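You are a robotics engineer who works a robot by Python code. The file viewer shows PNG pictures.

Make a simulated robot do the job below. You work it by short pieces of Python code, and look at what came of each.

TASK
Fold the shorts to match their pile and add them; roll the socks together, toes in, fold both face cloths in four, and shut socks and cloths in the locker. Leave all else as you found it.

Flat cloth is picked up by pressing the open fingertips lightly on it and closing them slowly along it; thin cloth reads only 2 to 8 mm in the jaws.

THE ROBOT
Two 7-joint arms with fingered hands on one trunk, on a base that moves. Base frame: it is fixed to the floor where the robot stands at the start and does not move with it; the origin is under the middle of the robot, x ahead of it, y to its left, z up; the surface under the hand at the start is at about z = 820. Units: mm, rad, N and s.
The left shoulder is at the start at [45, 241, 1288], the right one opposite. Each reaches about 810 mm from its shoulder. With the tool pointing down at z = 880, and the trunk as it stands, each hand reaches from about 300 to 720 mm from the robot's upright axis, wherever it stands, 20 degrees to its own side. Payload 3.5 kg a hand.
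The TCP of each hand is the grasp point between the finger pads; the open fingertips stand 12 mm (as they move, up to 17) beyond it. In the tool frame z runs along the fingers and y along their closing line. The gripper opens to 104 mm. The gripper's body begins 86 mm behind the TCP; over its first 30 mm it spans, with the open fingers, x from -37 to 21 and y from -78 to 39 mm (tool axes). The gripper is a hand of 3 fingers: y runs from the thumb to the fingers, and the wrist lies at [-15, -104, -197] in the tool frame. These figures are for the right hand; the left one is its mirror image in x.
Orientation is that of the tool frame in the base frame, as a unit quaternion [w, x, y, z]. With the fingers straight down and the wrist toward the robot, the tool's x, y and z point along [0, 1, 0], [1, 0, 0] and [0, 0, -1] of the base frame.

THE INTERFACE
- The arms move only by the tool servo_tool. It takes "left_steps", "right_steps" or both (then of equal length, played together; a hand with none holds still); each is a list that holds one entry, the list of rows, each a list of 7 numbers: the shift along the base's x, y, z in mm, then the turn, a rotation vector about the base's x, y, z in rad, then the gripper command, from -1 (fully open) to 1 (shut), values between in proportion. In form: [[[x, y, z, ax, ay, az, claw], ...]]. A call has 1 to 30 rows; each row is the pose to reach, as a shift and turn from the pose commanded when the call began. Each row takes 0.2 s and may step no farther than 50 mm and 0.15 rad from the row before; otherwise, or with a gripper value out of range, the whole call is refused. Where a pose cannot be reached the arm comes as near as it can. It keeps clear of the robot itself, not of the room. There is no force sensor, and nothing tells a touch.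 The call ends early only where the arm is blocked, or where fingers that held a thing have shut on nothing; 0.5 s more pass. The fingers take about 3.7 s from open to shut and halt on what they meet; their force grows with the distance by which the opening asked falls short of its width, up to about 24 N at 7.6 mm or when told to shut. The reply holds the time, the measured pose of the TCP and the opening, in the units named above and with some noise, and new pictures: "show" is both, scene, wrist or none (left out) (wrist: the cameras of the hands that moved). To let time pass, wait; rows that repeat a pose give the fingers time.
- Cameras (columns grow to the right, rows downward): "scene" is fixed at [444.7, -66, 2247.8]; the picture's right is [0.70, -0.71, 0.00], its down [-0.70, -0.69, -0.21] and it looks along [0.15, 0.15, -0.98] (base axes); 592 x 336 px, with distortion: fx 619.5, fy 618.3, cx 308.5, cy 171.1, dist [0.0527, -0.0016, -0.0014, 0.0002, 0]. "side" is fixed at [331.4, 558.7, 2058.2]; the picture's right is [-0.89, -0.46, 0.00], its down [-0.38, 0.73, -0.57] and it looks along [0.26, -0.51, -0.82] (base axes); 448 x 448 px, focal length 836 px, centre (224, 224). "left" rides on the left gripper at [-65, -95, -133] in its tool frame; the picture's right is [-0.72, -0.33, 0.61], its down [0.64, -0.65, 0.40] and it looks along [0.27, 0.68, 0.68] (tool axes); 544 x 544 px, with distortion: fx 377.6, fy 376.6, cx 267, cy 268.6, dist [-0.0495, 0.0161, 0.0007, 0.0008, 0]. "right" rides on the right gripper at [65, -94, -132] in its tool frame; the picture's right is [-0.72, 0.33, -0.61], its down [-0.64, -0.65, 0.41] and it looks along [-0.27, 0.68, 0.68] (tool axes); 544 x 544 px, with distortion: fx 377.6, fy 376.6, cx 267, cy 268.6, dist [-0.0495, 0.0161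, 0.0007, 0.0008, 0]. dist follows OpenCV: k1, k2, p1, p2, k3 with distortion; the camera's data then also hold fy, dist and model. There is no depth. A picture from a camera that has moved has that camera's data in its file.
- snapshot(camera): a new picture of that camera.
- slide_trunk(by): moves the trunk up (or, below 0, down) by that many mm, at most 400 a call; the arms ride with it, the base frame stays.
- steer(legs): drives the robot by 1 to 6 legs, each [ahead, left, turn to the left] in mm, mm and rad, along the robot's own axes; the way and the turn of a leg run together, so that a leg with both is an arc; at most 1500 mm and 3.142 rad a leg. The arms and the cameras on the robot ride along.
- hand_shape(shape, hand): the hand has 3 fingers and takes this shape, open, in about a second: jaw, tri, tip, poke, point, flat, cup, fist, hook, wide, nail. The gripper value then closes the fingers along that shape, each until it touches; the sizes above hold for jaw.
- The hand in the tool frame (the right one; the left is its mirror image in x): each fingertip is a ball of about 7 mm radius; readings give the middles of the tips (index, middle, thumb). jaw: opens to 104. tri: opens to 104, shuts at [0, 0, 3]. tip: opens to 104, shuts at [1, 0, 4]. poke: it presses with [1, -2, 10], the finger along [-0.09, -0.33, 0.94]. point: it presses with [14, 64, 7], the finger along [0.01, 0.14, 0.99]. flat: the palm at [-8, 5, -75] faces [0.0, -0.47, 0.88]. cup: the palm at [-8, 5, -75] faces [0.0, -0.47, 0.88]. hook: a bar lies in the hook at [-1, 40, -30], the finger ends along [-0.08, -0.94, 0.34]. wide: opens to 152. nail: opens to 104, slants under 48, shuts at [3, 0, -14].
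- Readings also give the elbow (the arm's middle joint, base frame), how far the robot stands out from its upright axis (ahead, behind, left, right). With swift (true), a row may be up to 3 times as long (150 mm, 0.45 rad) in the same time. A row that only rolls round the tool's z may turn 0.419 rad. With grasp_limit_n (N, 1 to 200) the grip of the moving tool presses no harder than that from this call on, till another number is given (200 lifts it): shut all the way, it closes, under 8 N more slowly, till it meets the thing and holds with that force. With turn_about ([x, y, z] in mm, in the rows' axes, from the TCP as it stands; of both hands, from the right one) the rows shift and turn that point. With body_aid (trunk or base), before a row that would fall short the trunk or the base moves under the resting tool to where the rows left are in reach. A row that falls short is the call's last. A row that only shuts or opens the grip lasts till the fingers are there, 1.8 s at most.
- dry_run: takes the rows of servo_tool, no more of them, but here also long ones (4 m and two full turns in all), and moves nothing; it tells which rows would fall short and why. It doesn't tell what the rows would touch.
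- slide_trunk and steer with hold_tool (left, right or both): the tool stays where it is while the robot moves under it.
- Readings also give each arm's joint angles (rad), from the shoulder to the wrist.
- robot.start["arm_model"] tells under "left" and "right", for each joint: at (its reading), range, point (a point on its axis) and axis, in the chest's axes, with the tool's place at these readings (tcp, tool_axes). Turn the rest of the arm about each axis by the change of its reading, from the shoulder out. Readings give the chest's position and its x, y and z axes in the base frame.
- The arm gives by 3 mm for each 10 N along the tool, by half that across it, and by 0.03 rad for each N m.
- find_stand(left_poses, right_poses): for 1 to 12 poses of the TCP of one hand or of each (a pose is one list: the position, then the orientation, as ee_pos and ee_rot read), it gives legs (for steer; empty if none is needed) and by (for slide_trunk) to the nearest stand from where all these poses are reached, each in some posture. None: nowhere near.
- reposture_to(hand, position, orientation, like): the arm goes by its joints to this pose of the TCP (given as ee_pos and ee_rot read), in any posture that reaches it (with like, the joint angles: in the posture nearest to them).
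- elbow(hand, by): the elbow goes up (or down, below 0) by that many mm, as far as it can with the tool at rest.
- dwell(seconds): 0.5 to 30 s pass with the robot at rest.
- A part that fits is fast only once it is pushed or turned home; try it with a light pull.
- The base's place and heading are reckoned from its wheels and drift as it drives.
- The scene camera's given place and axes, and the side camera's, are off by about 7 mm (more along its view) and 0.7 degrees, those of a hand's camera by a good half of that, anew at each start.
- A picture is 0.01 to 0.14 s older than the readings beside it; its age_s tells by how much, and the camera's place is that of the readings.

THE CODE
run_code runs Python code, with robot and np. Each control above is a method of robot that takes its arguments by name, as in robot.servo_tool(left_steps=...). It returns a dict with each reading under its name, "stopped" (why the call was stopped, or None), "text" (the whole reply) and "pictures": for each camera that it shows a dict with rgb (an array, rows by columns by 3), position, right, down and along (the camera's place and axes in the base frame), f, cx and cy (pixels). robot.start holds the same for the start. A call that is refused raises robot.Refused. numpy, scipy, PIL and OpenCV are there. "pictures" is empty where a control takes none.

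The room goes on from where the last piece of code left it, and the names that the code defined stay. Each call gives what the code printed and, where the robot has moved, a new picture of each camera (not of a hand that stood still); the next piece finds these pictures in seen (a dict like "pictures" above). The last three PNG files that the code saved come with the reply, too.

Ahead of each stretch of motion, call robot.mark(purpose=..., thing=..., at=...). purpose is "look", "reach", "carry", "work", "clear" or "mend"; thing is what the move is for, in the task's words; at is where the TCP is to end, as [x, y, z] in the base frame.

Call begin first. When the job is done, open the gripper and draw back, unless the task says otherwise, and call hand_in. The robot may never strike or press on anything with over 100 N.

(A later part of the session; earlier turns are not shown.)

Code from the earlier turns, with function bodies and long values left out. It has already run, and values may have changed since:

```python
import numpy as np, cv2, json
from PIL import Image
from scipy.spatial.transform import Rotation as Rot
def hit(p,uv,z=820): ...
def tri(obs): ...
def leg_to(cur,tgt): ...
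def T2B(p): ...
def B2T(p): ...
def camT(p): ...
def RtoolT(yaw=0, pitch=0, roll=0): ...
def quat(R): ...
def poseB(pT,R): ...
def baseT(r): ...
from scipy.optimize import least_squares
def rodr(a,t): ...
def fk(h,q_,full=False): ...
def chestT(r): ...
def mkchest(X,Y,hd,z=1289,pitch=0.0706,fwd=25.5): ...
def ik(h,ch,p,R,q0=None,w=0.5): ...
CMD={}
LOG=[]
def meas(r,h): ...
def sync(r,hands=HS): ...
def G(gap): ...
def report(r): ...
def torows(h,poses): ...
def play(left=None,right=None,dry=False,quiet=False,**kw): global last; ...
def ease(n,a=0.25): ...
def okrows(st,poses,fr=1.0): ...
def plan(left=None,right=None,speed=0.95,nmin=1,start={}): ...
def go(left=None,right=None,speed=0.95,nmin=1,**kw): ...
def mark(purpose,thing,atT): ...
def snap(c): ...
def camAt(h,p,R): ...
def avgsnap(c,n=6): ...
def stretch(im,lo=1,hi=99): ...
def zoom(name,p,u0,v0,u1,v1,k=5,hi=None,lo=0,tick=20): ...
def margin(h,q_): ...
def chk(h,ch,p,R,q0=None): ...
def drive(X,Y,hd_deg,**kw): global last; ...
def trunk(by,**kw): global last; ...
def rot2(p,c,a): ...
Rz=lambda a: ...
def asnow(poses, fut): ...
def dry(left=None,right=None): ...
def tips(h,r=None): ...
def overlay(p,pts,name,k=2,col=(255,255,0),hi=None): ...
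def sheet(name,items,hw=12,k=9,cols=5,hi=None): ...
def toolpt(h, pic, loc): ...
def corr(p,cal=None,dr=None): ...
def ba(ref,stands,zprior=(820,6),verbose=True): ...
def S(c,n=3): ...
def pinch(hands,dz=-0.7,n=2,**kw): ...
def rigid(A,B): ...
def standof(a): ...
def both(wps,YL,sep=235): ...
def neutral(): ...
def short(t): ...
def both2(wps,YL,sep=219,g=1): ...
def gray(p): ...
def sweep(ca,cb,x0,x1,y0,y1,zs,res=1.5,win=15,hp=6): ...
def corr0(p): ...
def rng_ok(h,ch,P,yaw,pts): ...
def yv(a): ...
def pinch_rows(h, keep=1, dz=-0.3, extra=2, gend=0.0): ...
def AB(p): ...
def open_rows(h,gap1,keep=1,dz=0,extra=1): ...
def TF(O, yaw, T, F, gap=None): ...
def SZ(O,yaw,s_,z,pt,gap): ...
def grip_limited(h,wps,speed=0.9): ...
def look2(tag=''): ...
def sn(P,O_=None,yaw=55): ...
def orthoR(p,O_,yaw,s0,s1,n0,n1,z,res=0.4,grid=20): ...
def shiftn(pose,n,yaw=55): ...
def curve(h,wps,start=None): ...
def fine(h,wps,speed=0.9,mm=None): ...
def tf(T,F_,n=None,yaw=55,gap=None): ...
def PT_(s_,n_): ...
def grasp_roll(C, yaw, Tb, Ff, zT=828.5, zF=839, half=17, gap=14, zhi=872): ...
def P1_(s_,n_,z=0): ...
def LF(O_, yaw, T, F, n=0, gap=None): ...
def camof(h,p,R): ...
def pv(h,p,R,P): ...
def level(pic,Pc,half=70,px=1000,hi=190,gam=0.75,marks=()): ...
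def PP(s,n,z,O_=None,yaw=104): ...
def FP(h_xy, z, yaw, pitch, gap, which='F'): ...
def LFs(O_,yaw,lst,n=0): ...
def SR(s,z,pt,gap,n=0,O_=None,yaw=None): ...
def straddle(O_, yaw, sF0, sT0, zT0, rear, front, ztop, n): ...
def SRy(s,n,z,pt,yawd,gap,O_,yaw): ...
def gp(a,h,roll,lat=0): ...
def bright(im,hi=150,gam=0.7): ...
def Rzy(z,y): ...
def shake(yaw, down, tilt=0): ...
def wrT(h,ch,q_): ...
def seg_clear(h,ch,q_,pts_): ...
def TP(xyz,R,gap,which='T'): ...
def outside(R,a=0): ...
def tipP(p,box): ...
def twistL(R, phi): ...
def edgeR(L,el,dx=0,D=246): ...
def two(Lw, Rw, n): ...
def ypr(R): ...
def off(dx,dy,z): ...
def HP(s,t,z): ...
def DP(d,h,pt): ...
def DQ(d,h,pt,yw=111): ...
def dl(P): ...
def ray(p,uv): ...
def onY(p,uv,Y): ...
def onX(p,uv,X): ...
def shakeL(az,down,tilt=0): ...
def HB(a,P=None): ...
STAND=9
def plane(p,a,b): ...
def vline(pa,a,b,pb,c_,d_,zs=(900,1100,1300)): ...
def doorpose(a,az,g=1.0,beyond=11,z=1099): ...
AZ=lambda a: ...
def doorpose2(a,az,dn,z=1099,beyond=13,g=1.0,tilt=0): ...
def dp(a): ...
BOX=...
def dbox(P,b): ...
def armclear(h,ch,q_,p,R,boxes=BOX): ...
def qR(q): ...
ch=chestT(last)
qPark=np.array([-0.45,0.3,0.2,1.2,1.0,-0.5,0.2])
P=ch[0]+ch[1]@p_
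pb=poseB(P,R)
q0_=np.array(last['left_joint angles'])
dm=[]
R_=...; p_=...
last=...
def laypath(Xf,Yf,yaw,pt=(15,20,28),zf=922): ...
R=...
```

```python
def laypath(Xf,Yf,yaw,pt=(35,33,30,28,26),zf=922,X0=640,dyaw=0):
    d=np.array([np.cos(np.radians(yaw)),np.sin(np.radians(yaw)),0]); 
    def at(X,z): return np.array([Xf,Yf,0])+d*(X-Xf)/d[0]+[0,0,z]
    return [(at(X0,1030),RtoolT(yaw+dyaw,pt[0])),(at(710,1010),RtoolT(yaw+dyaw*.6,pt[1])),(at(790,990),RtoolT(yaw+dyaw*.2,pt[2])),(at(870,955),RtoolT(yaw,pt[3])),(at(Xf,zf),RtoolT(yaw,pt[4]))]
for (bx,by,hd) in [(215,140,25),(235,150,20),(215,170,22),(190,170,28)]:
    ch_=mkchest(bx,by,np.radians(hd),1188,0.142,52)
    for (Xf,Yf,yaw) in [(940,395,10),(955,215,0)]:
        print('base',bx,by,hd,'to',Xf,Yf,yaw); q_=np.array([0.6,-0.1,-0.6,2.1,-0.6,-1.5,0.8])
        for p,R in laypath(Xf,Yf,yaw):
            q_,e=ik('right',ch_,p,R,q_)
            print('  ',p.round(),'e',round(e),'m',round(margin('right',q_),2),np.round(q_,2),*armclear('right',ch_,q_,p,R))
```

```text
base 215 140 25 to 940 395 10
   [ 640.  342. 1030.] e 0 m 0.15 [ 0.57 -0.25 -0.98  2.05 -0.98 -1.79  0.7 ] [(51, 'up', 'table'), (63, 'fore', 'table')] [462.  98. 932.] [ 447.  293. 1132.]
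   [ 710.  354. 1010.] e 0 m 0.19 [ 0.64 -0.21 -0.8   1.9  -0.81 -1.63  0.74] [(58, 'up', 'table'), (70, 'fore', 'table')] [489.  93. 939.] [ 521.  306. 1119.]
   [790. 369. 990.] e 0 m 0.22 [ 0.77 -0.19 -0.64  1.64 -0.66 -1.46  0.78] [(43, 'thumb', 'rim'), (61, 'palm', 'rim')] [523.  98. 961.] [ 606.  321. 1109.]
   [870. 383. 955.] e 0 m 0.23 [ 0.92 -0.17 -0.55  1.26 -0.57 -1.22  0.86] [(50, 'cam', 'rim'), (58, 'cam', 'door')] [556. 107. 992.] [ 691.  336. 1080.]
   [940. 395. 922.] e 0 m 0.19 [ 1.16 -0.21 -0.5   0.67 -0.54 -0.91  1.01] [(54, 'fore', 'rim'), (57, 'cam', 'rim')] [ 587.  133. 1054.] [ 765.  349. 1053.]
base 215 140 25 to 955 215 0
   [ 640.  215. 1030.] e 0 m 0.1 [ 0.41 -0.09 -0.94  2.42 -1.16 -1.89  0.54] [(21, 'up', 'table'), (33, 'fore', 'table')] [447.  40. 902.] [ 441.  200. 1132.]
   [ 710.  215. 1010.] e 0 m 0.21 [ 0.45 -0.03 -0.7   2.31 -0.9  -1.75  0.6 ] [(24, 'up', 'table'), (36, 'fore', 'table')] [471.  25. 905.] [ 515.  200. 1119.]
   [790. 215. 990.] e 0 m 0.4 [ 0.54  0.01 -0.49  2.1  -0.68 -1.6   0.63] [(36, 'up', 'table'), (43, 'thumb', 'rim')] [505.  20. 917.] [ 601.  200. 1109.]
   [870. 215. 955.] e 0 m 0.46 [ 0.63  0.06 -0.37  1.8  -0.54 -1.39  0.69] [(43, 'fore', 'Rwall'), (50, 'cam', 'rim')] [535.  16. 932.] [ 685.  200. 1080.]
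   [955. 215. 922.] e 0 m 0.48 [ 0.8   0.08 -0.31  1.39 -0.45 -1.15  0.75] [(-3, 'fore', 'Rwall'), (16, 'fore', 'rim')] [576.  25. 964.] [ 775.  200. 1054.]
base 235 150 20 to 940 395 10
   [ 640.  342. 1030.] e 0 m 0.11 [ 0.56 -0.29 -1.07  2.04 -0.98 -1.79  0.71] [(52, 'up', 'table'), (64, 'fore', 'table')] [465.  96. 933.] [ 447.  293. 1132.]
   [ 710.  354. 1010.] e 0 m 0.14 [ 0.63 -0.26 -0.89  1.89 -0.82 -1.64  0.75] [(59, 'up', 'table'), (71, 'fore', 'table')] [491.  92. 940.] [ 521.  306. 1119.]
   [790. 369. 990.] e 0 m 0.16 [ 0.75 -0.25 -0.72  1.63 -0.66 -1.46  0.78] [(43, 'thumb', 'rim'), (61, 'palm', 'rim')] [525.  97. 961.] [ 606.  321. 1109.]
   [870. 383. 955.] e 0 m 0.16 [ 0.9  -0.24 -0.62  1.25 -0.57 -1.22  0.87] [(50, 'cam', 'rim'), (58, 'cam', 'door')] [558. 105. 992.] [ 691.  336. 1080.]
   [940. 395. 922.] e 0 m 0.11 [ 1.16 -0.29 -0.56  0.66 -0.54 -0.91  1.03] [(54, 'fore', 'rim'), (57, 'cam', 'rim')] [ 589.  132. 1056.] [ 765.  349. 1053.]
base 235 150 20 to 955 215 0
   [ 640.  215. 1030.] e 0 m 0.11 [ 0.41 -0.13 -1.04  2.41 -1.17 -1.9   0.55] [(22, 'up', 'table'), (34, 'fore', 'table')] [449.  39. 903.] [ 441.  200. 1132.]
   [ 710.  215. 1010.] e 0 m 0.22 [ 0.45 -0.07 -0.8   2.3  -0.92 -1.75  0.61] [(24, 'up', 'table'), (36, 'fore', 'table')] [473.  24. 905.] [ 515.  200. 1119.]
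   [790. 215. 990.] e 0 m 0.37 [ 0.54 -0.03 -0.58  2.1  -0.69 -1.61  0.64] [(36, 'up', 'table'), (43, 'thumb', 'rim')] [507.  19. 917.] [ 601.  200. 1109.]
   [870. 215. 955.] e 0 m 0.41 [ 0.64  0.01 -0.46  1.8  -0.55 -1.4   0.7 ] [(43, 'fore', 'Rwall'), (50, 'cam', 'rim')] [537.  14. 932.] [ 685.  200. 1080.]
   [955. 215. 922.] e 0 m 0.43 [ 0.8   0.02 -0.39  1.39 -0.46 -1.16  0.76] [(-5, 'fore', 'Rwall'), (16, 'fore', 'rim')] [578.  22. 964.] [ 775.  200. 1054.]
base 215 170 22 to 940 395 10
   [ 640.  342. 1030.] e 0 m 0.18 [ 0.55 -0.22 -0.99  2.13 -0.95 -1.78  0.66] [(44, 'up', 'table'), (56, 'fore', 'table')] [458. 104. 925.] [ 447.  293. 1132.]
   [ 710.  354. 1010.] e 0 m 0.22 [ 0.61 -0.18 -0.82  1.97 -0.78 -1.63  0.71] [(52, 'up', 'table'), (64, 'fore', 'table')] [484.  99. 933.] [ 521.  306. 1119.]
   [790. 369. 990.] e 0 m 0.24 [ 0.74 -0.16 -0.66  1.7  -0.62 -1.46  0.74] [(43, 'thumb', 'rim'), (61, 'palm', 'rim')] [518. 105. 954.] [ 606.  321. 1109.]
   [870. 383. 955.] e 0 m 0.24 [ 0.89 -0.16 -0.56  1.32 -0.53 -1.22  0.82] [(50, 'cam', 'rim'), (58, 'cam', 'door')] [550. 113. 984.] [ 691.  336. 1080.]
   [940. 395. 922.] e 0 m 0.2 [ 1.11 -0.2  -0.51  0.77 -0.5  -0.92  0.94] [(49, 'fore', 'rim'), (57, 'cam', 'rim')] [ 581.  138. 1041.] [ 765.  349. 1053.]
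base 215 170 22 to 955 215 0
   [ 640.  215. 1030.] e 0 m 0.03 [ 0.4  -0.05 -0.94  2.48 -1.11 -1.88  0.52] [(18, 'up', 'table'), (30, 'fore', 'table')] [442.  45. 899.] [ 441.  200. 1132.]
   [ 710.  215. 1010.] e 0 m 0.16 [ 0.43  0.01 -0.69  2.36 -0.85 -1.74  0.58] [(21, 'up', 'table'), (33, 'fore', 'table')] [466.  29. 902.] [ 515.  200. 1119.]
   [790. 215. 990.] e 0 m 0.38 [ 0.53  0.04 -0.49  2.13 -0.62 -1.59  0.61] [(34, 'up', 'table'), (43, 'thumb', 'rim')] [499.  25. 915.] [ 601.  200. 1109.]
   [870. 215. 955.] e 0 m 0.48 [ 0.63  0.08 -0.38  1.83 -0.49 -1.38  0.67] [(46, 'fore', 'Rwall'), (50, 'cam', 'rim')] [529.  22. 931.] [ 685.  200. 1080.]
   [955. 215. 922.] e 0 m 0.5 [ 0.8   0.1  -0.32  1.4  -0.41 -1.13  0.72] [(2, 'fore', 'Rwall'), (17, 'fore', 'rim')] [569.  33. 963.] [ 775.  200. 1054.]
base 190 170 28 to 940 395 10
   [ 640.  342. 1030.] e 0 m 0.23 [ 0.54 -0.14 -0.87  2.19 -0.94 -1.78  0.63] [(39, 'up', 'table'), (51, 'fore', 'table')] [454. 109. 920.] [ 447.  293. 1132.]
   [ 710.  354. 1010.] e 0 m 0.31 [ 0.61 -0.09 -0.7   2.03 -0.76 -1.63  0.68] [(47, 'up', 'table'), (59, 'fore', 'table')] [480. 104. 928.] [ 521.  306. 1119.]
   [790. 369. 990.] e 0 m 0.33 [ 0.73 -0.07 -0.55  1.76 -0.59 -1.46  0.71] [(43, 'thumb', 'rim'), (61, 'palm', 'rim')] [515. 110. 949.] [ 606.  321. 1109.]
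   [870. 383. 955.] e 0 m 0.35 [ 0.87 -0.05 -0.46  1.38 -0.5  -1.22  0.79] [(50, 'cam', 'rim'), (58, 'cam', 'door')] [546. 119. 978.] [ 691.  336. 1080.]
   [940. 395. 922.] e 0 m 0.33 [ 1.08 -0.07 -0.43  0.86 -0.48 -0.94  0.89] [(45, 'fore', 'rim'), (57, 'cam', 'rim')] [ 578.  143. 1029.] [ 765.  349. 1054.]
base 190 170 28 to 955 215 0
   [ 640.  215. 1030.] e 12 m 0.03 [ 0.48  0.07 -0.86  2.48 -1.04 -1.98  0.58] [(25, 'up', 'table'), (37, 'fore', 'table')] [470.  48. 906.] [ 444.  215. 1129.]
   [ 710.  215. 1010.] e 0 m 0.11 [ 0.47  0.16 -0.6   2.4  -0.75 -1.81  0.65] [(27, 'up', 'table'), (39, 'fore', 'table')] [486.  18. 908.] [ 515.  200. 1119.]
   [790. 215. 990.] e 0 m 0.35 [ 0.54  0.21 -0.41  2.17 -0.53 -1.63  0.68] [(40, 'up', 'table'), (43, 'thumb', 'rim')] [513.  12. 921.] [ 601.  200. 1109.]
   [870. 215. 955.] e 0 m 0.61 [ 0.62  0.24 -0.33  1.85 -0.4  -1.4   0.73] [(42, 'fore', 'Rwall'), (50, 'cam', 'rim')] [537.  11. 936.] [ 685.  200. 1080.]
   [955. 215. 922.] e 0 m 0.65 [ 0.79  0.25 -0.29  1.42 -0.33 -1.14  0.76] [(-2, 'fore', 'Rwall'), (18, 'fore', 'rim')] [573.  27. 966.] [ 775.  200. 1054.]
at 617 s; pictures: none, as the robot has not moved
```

```python
LS=(225,140,23)
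chL=mkchest(LS[0],LS[1],np.radians(LS[2]),1188,0.142,52)
p_s=np.array([615,346,1050.]); R_s=RtoolT(10,33)
qs,e=ik('right',chL,p_s,R_s,[0.57,-0.2,-0.98,2.05,-0.98,-1.79,0.7]); print(qs.round(2),e,margin('right',qs))
ch=chestT(last); q0_=np.array(last['right_joint angles'])
for s in np.linspace(0,1,11):
    p_,R_=fk('right',q0_+(qs-q0_)*s); P_=ch[0]+ch[1]@p_; Rr=ch[1]@R_
    print(round(s,1),P_.round(),np.round(ypr(Rr)))
Pc,Rc_=P_,Rr
pl_=plan(right=[[np.array([440,-290,1065.]),RtoolT(25,22),1.0],[Pc,Rc_,1.0]],nmin=14)
print(len(pl_['right']),dry(**pl_))
```

```text
[ 0.6  -0.36 -1.05  2.04 -1.01 -1.89  0.65] 0.0002720496545513593 0.040391870396876584
0.0 [ 455. -337. 1066.] [60. 15. -0.]
0.1 [ 456. -316. 1020.] [67.  8. -9.]
0.2 [ 459. -288.  988.] [ 71.   4. -17.]
0.3 [ 461. -254.  970.] [ 73.   4. -24.]
0.4 [ 461. -215.  967.] [ 72.   7. -31.]
0.5 [ 458. -180.  978.] [ 69.  13. -35.]
0.6 [ 453. -155.  998.] [ 62.  21. -37.]
0.7 [ 447. -145. 1022.] [ 51.  30. -34.]
0.8 [ 440. -154. 1043.] [ 34.  37. -25.]
0.9 [ 430. -179. 1053.] [ 11.  38. -12.]
1.0 [ 412. -214. 1050.] [-13.  33.  -0.]
14 every row is in reach
at 617 s; pictures: scene, side
```

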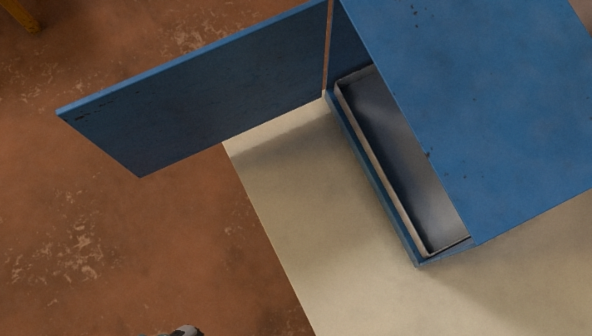

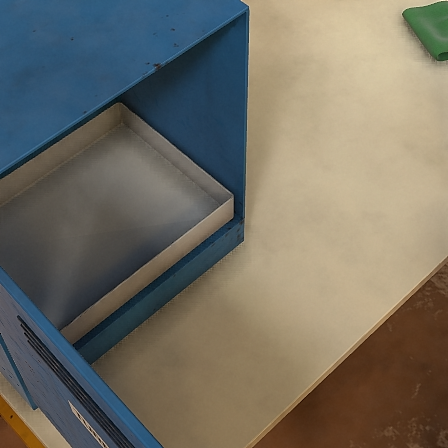

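```python
def rel_to_now(p,R,stand):
    b=baseT(last); a0=np.radians(stand[2]); Rz_=Rot.from_euler('z',b[2]-a0).as_matrix()
    return Rz_@(np.array(p,float)-[stand[0],stand[1],0])+[b[0],b[1],0], Rz_@R
p_s=np.array([632,348,1045.]); R_s=RtoolT(10,33)
Pc,Rc_=rel_to_now(p_s,R_s,LS); print(Pc.round(),ypr(Rc_))
pl_=plan(right=[[np.array([445,-285,1062.]),RtoolT(25,24),1.0],[Pc,Rc_,1.0]],nmin=14)
t=dry(**pl_); assert 'short' not in t,t
mark('carry','purple face cloth',[945,392,922])
play(**pl_)
```

```text
[ 427. -222. 1045.] [-12.94270422  33.           0.        ]
L [113.1 113.  500.7] ypr [ 46.7 -29.1 -20.6] err [-0.4  0.4 -0.4] gap 33.1 q [-0.45  0.3   0.2   1.2   0.99 -0.5   0.21] elb [-93.  82. 933.]
R [ 426.4 -222.3 1045.5] ypr [-13.   33.3   0.4] err [-0.4 -0.2  0.5] gap 0.4 q [ 2.02 -0.12 -1.88  2.03  0.82 -2.01  2.3 ] elb [ 331. -430. 1267.]
t 619.8 base [ -29.13  -254.974    0.001] chest [  24.5 -252.9 1189.4]
at 620 s; pictures: scene, right, side
```

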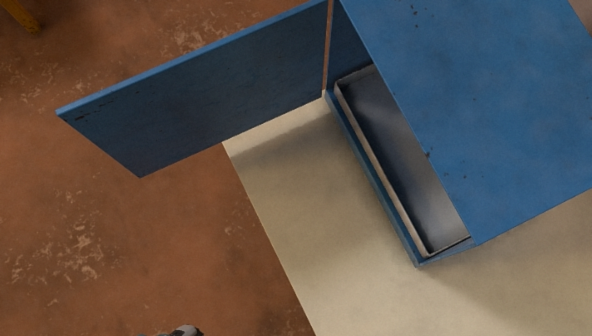

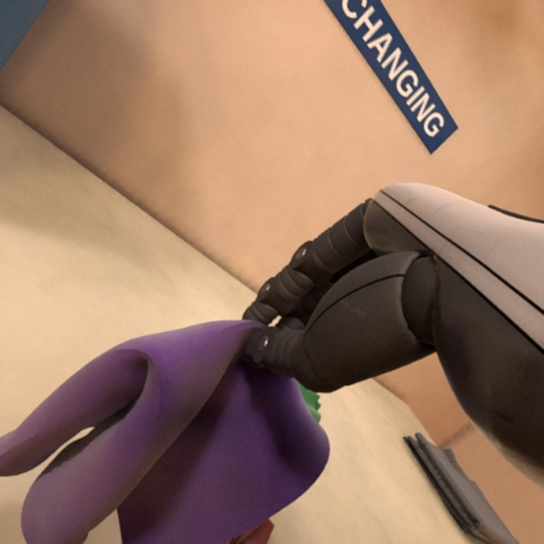

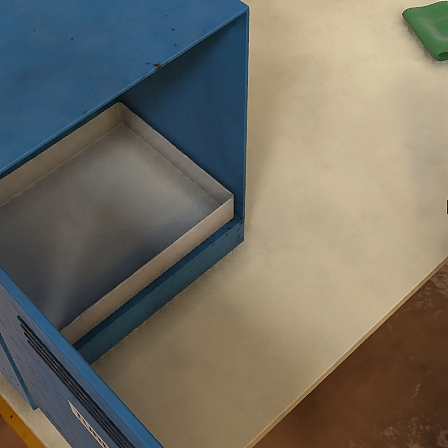

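```python
ch=chestT(last); p,R,_=CMD['right']
# swivel family: wrist bend needed for each elbow height
q_=np.array(last['right_joint angles'])
for q1 in np.arange(2.0,0.5,-0.2):
    o=least_squares(lambda x: np.r_[fk('right',np.r_[q1,x])[0]-ch[1].T@(p-ch[0]),300*Rot.from_matrix(fk('right',np.r_[q1,x])[1]@(ch[1].T@R).T).as_rotvec()],q_[1:])
    q_=np.r_[q1,o.x]; print(q_.round(2),round(np.linalg.norm(o.fun),1),wrT('right',ch,q_)[0])
```

```text
[ 2.   -0.11 -1.87  2.03  0.81 -2.02  2.28] 0.0 [ 332. -431. 1263.]
[ 1.8  -0.06 -1.74  2.03  0.59 -2.16  2.09] 0.0 [ 344. -444. 1208.]
[ 1.6  -0.04 -1.61  2.03  0.33 -2.26  1.85] 0.0 [ 343. -450. 1152.]
[ 1.4  -0.05 -1.48  2.03  0.03 -2.3   1.57] 0.0 [ 331. -449. 1097.]
[ 1.2  -0.08 -1.35  2.03 -0.28 -2.27  1.29] 0.0 [ 308. -440. 1046.]
[ 1.   -0.14 -1.22  2.03 -0.56 -2.18  1.03] 0.0 [ 275. -424. 1001.]
[ 0.8  -0.22 -1.11  2.03 -0.79 -2.03  0.82] 0.0 [ 232. -401.  966.]
[ 0.6  -0.33 -1.01  2.03 -0.98 -1.85  0.66] 0.0 [ 181. -372.  945.]
at 620 s; pictures: none, as the robot has not moved
```

```python
def swivel(h,ch,p,R,q_,q1s):
    out=[]
    for q1 in q1s:
        o=least_squares(lambda x: np.r_[fk(h,np.r_[q1,x])[0]-ch[1].T@(p-ch[0]),300*Rot.from_matrix(fk(h,np.r_[q1,x])[1]@(ch[1].T@R).T).as_rotvec()],q_[1:])
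        q_=np.r_[q1,o.x]; out.append((q_,np.linalg.norm(o.fun),wrT(h,ch,q_)[0]))
    return out
for X,z in [(740,1030),(765,1020),(790,1010)]:
    pp,RR=rel_to_now([X,392-(945-X)*0.14,z],RtoolT(9,31),LS)
    o=swivel('right',ch,pp,RR,np.array(last['right_joint angles']),np.arange(1.9,0.65,-0.15))
    print(X,pp.round(),[round(v[0][5],2) for v in o],[int(v[2][2]) for v in o],[round(v[0][1],2) for v in o])
```

```text
740 [ 532. -250. 1030.] [np.float64(-1.75), np.float64(-1.84), np.float64(-1.9), np.float64(-1.93), np.float64(-1.93), np.float64(-1.91), np.float64(-1.85), np.float64(-1.75), np.float64(-1.6)] [1234, 1193, 1152, 1111, 1072, 1035, 1002, 976, 960] [np.float64(0.06), np.float64(0.1), np.float64(0.12), np.float64(0.11), np.float64(0.08), np.float64(0.03), np.float64(-0.06), np.float64(-0.17), np.float64(-0.31)]
765 [ 557. -257. 1020.] [np.float64(-1.66), np.float64(-1.74), np.float64(-1.8), np.float64(-1.83), np.float64(-1.84), np.float64(-1.82), np.float64(-1.76), np.float64(-1.66), np.float64(-1.5)] [1233, 1192, 1151, 1111, 1072, 1036, 1002, 976, 961] [np.float64(0.07), np.float64(0.11), np.float64(0.13), np.float64(0.13), np.float64(0.1), np.float64(0.05), np.float64(-0.04), np.float64(-0.16), np.float64(-0.32)]
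790 [ 581. -263. 1010.] [np.float64(-1.57), np.float64(-1.65), np.float64(-1.71), np.float64(-1.74), np.float64(-1.75), np.float64(-1.72), np.float64(-1.66), np.float64(-1.56), np.float64(-1.39)] [1232, 1191, 1151, 1111, 1072, 1036, 1003, 977, 964] [np.float64(0.07), np.float64(0.12), np.float64(0.14), np.float64(0.14), np.float64(0.11), np.float64(0.06), np.float64(-0.03), np.float64(-0.16), np.float64(-0.35)]
at 620 s; pictures: none, as the robot has not moved
```

```python
pE=np.array([752,365,1022.]); RE=RtoolT(9,31)
pp,RR=rel_to_now(pE,RE,LS)
pl_=plan(right=[[pp,RR,1.0]],nmin=5); play(**pl_,quiet=True)
ez=B2T(last['right_elbow'])[2]
r=robot.elbow(hand='right',by=float(985-ez)); last=r; LOG.append(r); report(r)
assert B2T(r['right_elbow'])[2]<1030
PS=(LS[0]-124,LS[1]-17,LS[2])
drive(*PS); STAND+=1; CMD['right'][2]=1.0
pR=S('right',3); sd=S('side',3); sc=S('scene',3)
Image.fromarray(bright(pR['rgb'],170)).resize((1088,1088),Image.BICUBIC).save('a.png')
Image.fromarray(bright(sd['rgb'],170)).resize((896,896),Image.BICUBIC).save('b.png')
Image.fromarray(bright(sc['rgb'],170)).resize((1184,672),Image.BICUBIC).save('c.png')
```

```text
L [113.1 113.  500.8] ypr [ 46.7 -29.  -20.5] err [-0.5  0.5 -0.3] gap 33.1 q [-0.45  0.3   0.2   1.21  0.99 -0.5   0.21] elb [-94.  81. 933.]
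R [ 543.7 -253.2 1021.4] ypr [-14.   30.9   0.1] err [-0.2  0.  -0.6] gap 0.4 q [ 0.92 -0.09 -0.92  1.76 -0.51 -1.76  0.95] elb [ 268. -441.  987.]
t 624.5 base [ -29.13  -254.974    0.001] chest [  24.7 -253.  1188.9]
leg [204.408 346.652   0.4  ]
L [ 81.8 510.5 501. ] ypr [ 69.5 -29.  -20.5] err [0. 0. 0.] gap 33.1 q [-0.45  0.3   0.2   1.21  0.99 -0.5   0.21] elb [-96. 402. 933.]
R [ 620.5  339.8 1022.1] ypr [ 8.7 31.   0.2] err [0. 0. 0.] gap 0.4 q [ 0.93 -0.09 -0.93  1.76 -0.51 -1.76  0.95] elb [440.  60. 988.]
t 627.4 base [ 99.434 120.242   0.399] chest [ 141.9  138.5 1188.9]
at 631 s; pictures: scene, right, left, side, a.png, b.png, c.png
```

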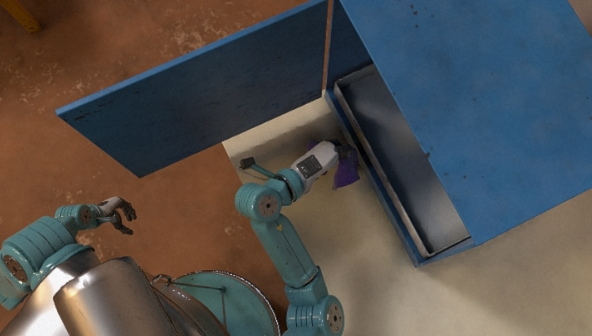

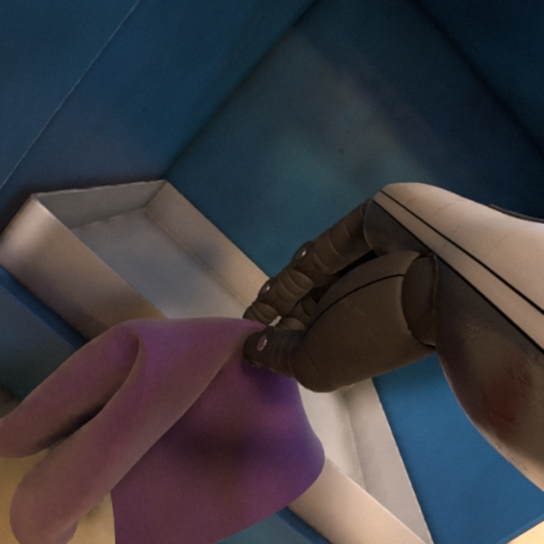

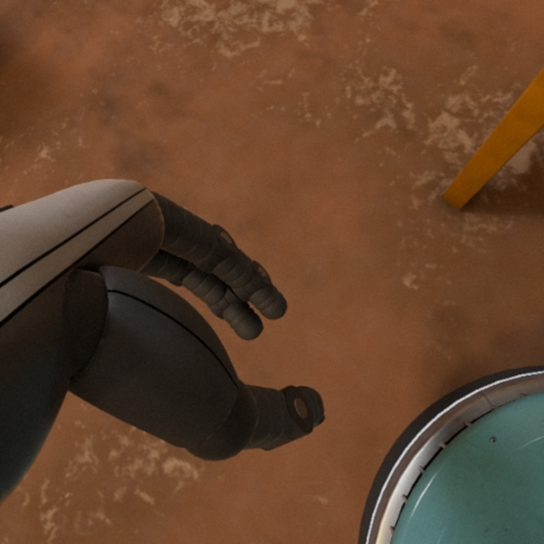

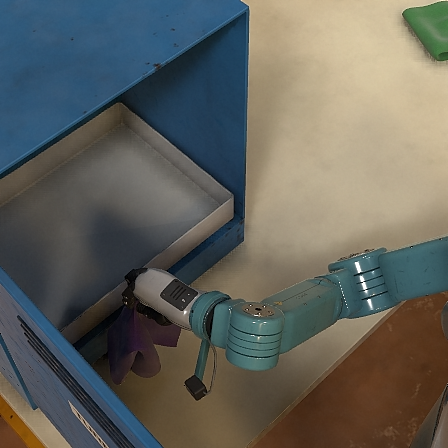

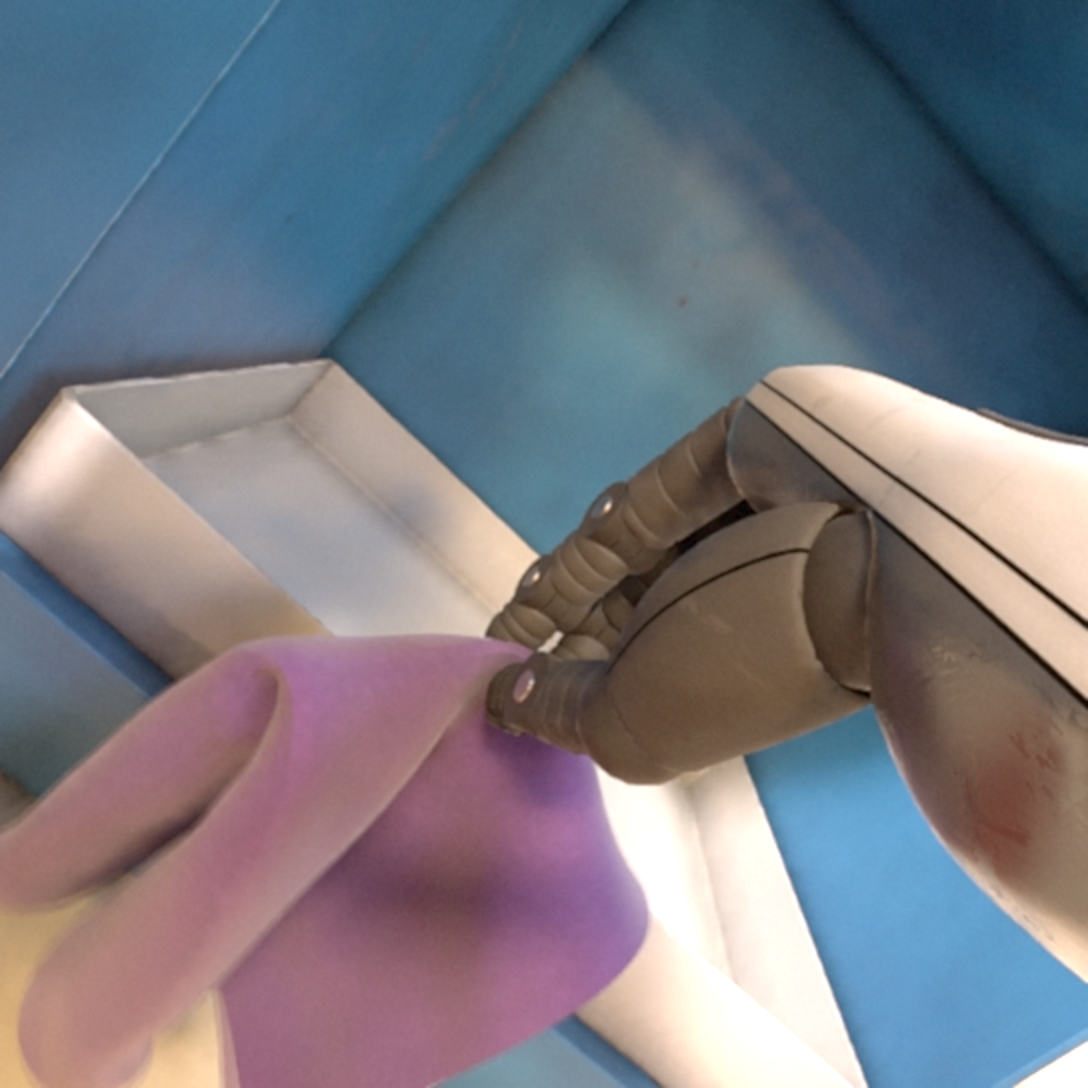

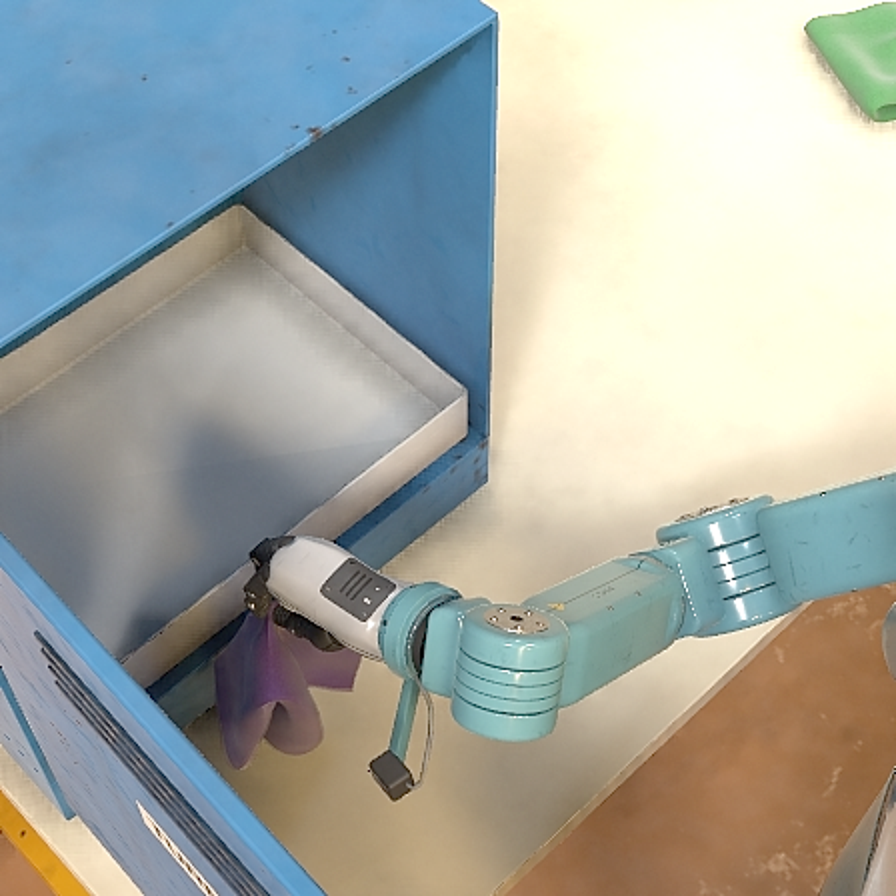

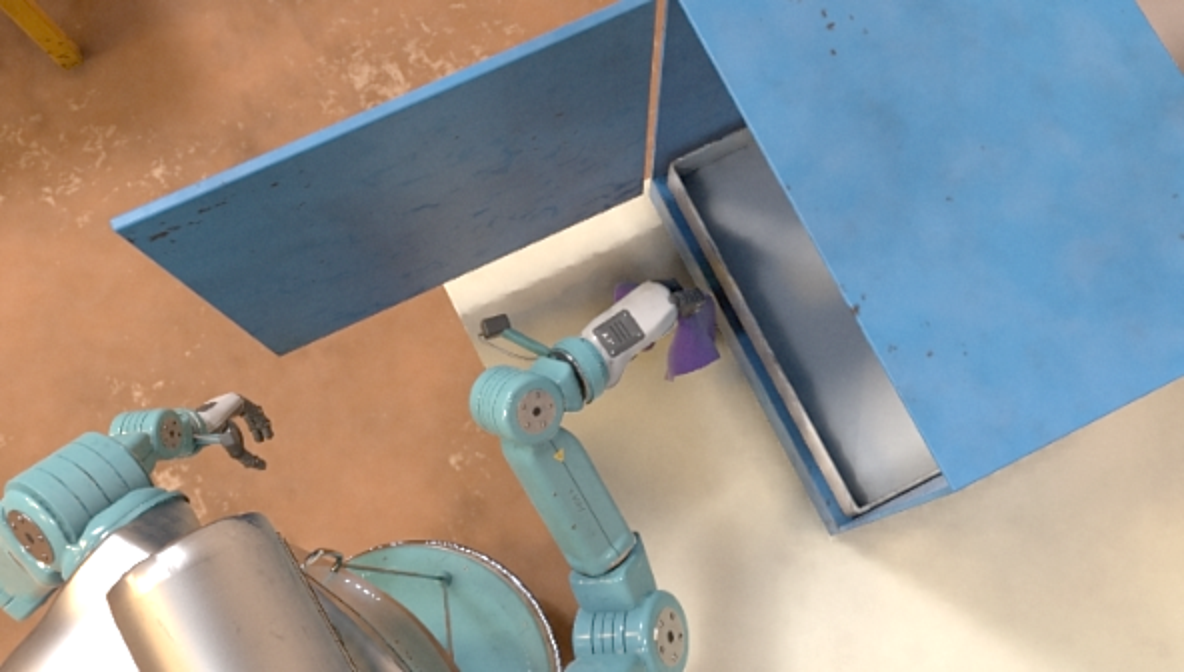

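```python
for z in (948,952,956):
    print(z,'FL',hit(pR,(33,195),z).round(),'BL',hit(pR,(164,180),z).round(),'front rim',hit(pR,(165,315),z).round(),hit(pR,(400,530),z).round(),'right rim',hit(pR,(375,385),z).round(),hit(pR,(428,540),z).round())
for z in (895,900,905): print(z,'floor BL',hit(pR,(145,208),z).round(),'BR',hit(pR,(344,393),z).round())
print('tube end F',tri([(pR,(2,450)),(sd,(119,384))]),'tube end T',tri([(pR,(45,535)),(sd,(150,375))]))
print('fold tube',tri([(pR,(130,328)),(sd,(109,328))]))
print('corner',tri([(sc,(335,189)),(sd,(176,345))]))
zoom('a.png',sd,90,260,200,400,8,120); zoom('b.png',sc,290,125,380,205,10,120)
```

```text
948 FL [717. 505. 948.] BL [1004.  511.  948.] front rim [716. 379. 948.] [706. 125. 948.] right rim [982.  74. 948.] [724.  81. 948.]
952 FL [709. 501. 952.] BL [989. 507. 952.] front rim [709. 379. 952.] [699. 132. 952.] right rim [967.  82. 952.] [717.  89. 952.]
956 FL [702. 498. 956.] BL [973. 503. 956.] front rim [702. 379. 956.] [692. 139. 956.] right rim [952.  91. 956.] [709.  98. 956.]
895 floor BL [1011.  507.  895.] BR [1010.   80.  895.]
900 floor BL [997. 504. 900.] BR [996.  88. 900.]
905 floor BL [982. 500. 905.] BR [982.  96. 905.]
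tube end F (array([620.04600424, 392.07787023, 877.4175235 ]), [2.3, 2.3]) tube end T (array([602.14778408, 346.44956184, 872.38299279]), [1.4, 1.4])
fold tube (array([657.18633534, 376.90624355, 966.54628418]), [13.6, 13.6])
corner (array([606.41688793, 286.03357637, 887.19342192]), [1.3, 1.3])
at 631 s; pictures: a.png, b.png
```

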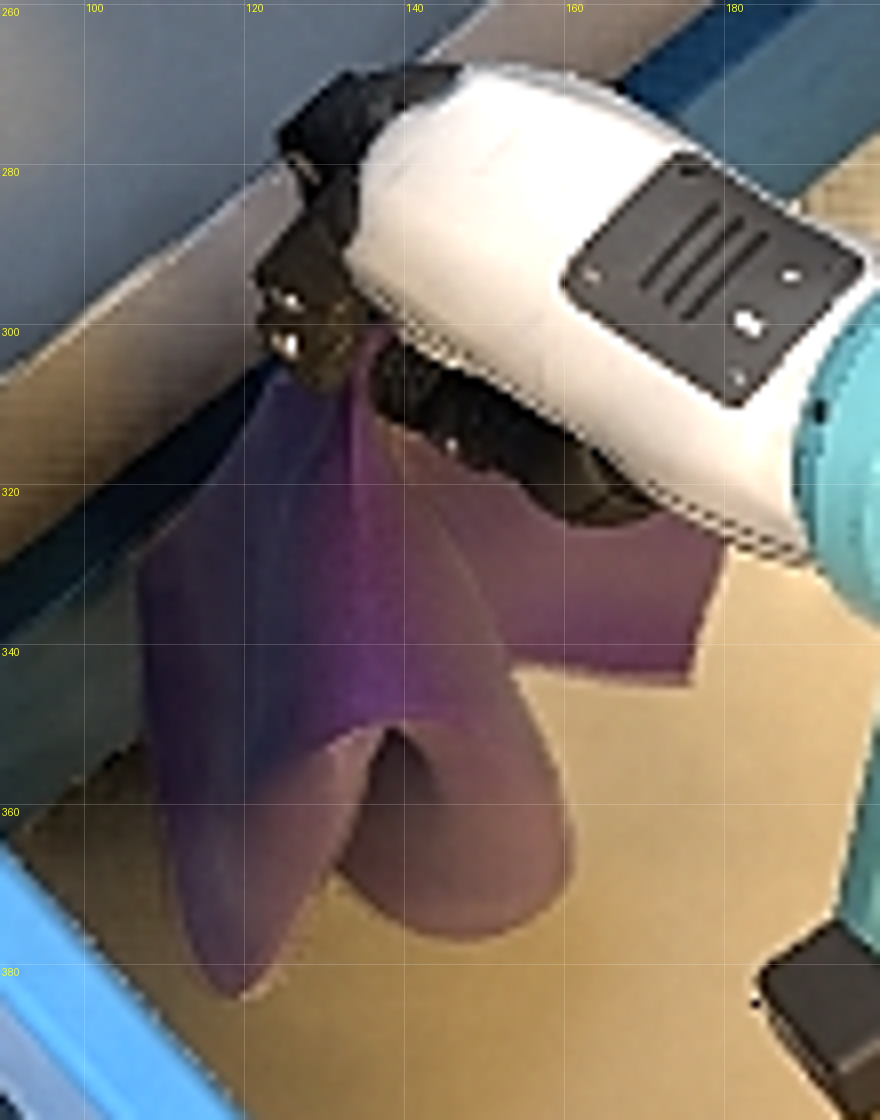

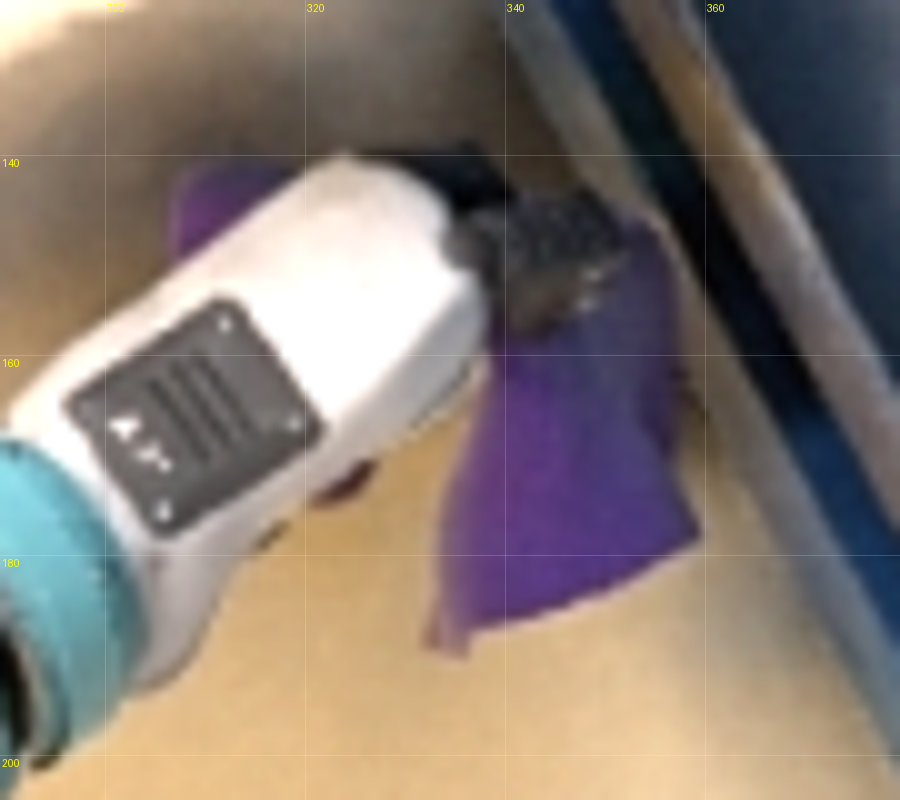

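```python
drive(224,139,23); STAND+=1; CMD['right'][2]=1.0
pR=S('right',3); sd=S('side',3); sc=S('scene',3)
Image.fromarray(bright(pR['rgb'],150)).resize((1088,1088),Image.BICUBIC).save('a.png')
zoom('b.png',sd,20,200,200,400,5,130); zoom('c.png',sc,290,70,440,230,6,130)
```

```text
leg [122.031 -31.257   0.002]
L [202.1 529.1 500.6] ypr [ 69.7 -29.2 -20.4] err [0. 0. 0.] gap 33.1 q [-0.45  0.3   0.2   1.21  0.99 -0.5   0.21] elb [ 24. 419. 933.]
R [ 741.9  360.9 1021.4] ypr [ 8.9 31.   0.2] err [0. 0. 0.] gap 0.4 q [ 0.93 -0.09 -0.93  1.76 -0.51 -1.76  0.95] elb [561.  79. 987.]
t 632.7 base [220.257 136.19    0.402] chest [ 264.1  157.8 1188.8]
at 633 s; pictures: scene, right, left, side, a.png, b.png, c.png
```

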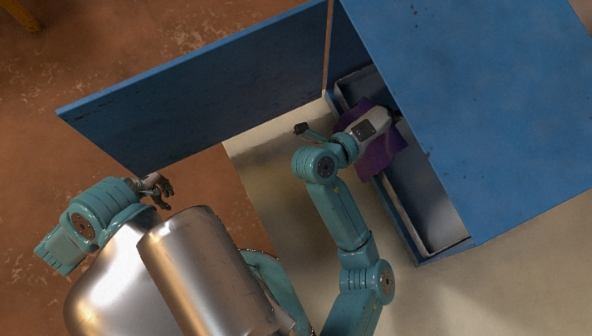

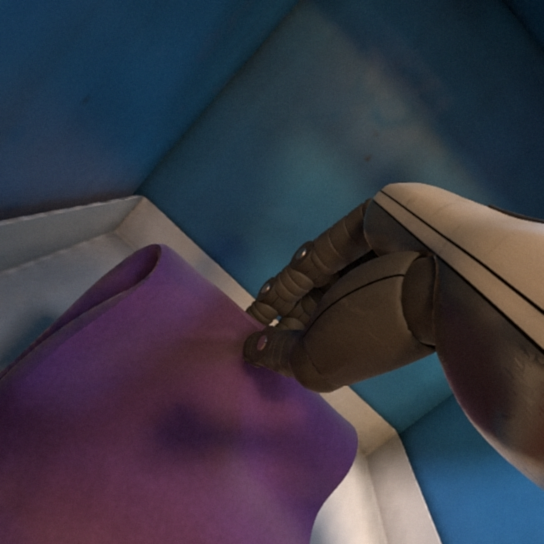

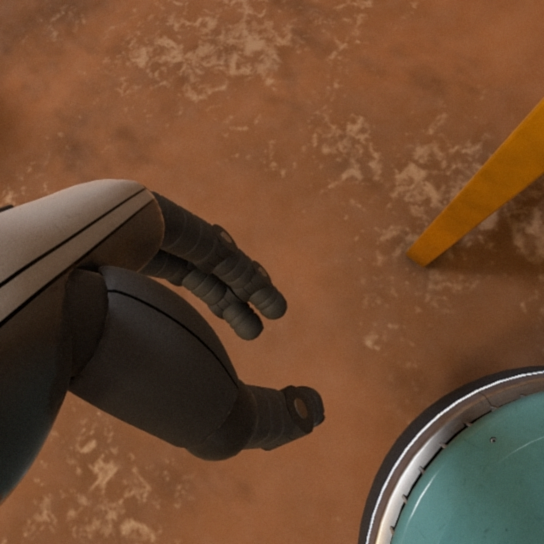

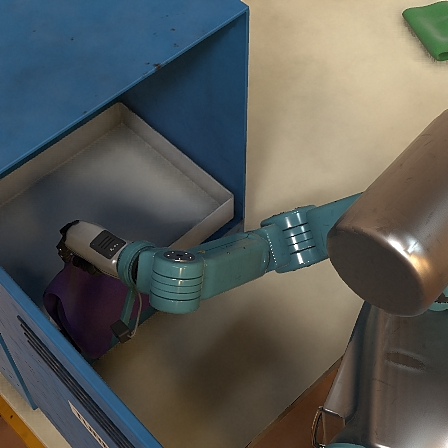

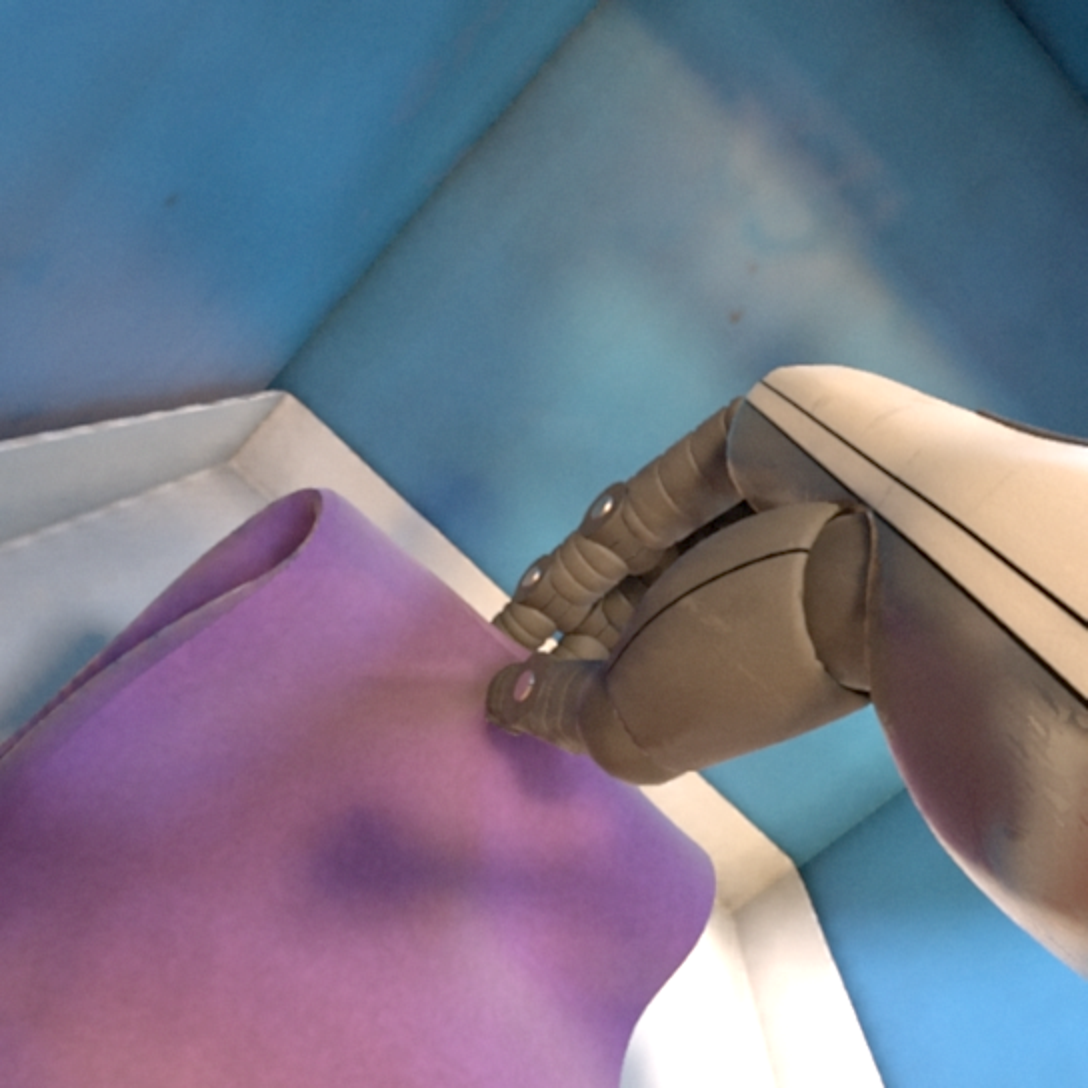

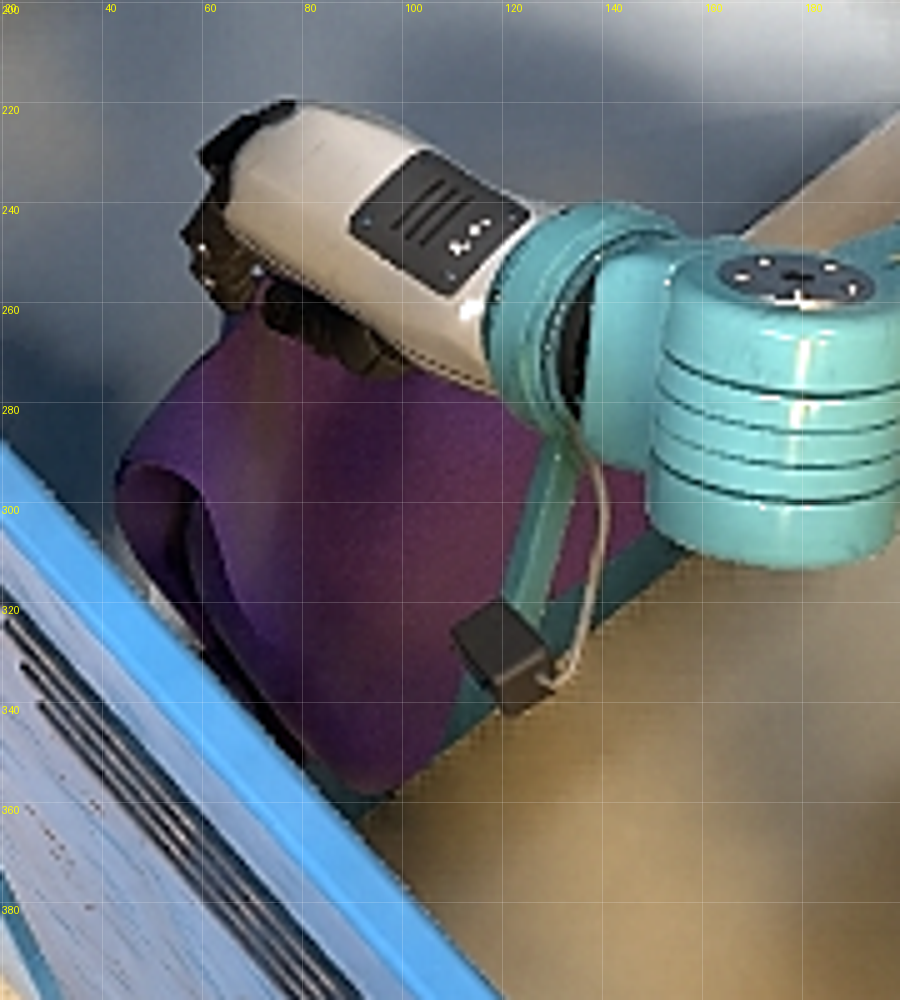

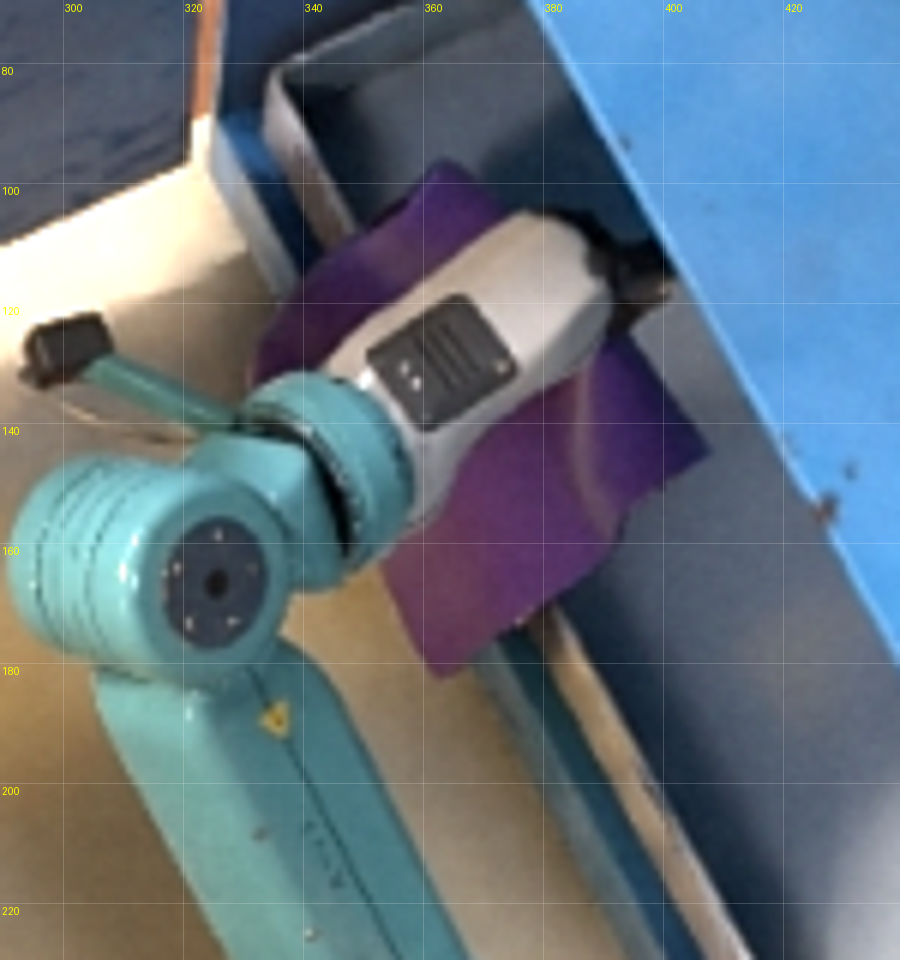

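```python
wps=[[[790,368,992],RtoolT(8,29),1.0],[[838,375,955],RtoolT(7,27),1.0]]
rows=fine('right',wps,mm=16); t=dry(right=rows); assert 'short' not in t,t
play(right=rows)
def look3(tag=''):
    global pR,sd,sc
    pR=S('right',3); sd=S('side',3); sc=S('scene',3)
    Image.fromarray(bright(pR['rgb'],130)).resize((1088,1088),Image.BICUBIC).save('a.png')
    zoom('b.png',sd,0,120,240,360,4.5,130); zoom('c.png',sc,310,50,480,270,5,130)
look3(); print(armclear('right',chestT(last),np.array(last['right_joint angles']),*meas(last,'right')))
```

```text
L [202.3 529.2 500.7] ypr [ 69.7 -29.  -20.6] err [0.2 0.1 0.1] gap 33.1 q [-0.45  0.3   0.2   1.2   0.99 -0.5   0.21] elb [ 25. 420. 933.]
R [838.  375.1 954.9] ypr [ 7.2 27.1  0.1] err [ 0.   0.1 -0.1] gap 0.4 q [ 1.08 -0.01 -0.99  1.32 -0.28 -1.46  1.19] elb [ 599.   70. 1022.]
t 635.5 base [220.762 136.261   0.402] chest [ 263.9  157.7 1189.4]
([(40, 'thumb', 'rim'), (46, 'palm', 'rim')], array([ 598.,   71., 1022.]), array([ 658.,  337., 1083.]))
at 636 s; pictures: scene, right, side, a.png, b.png, c.png
```

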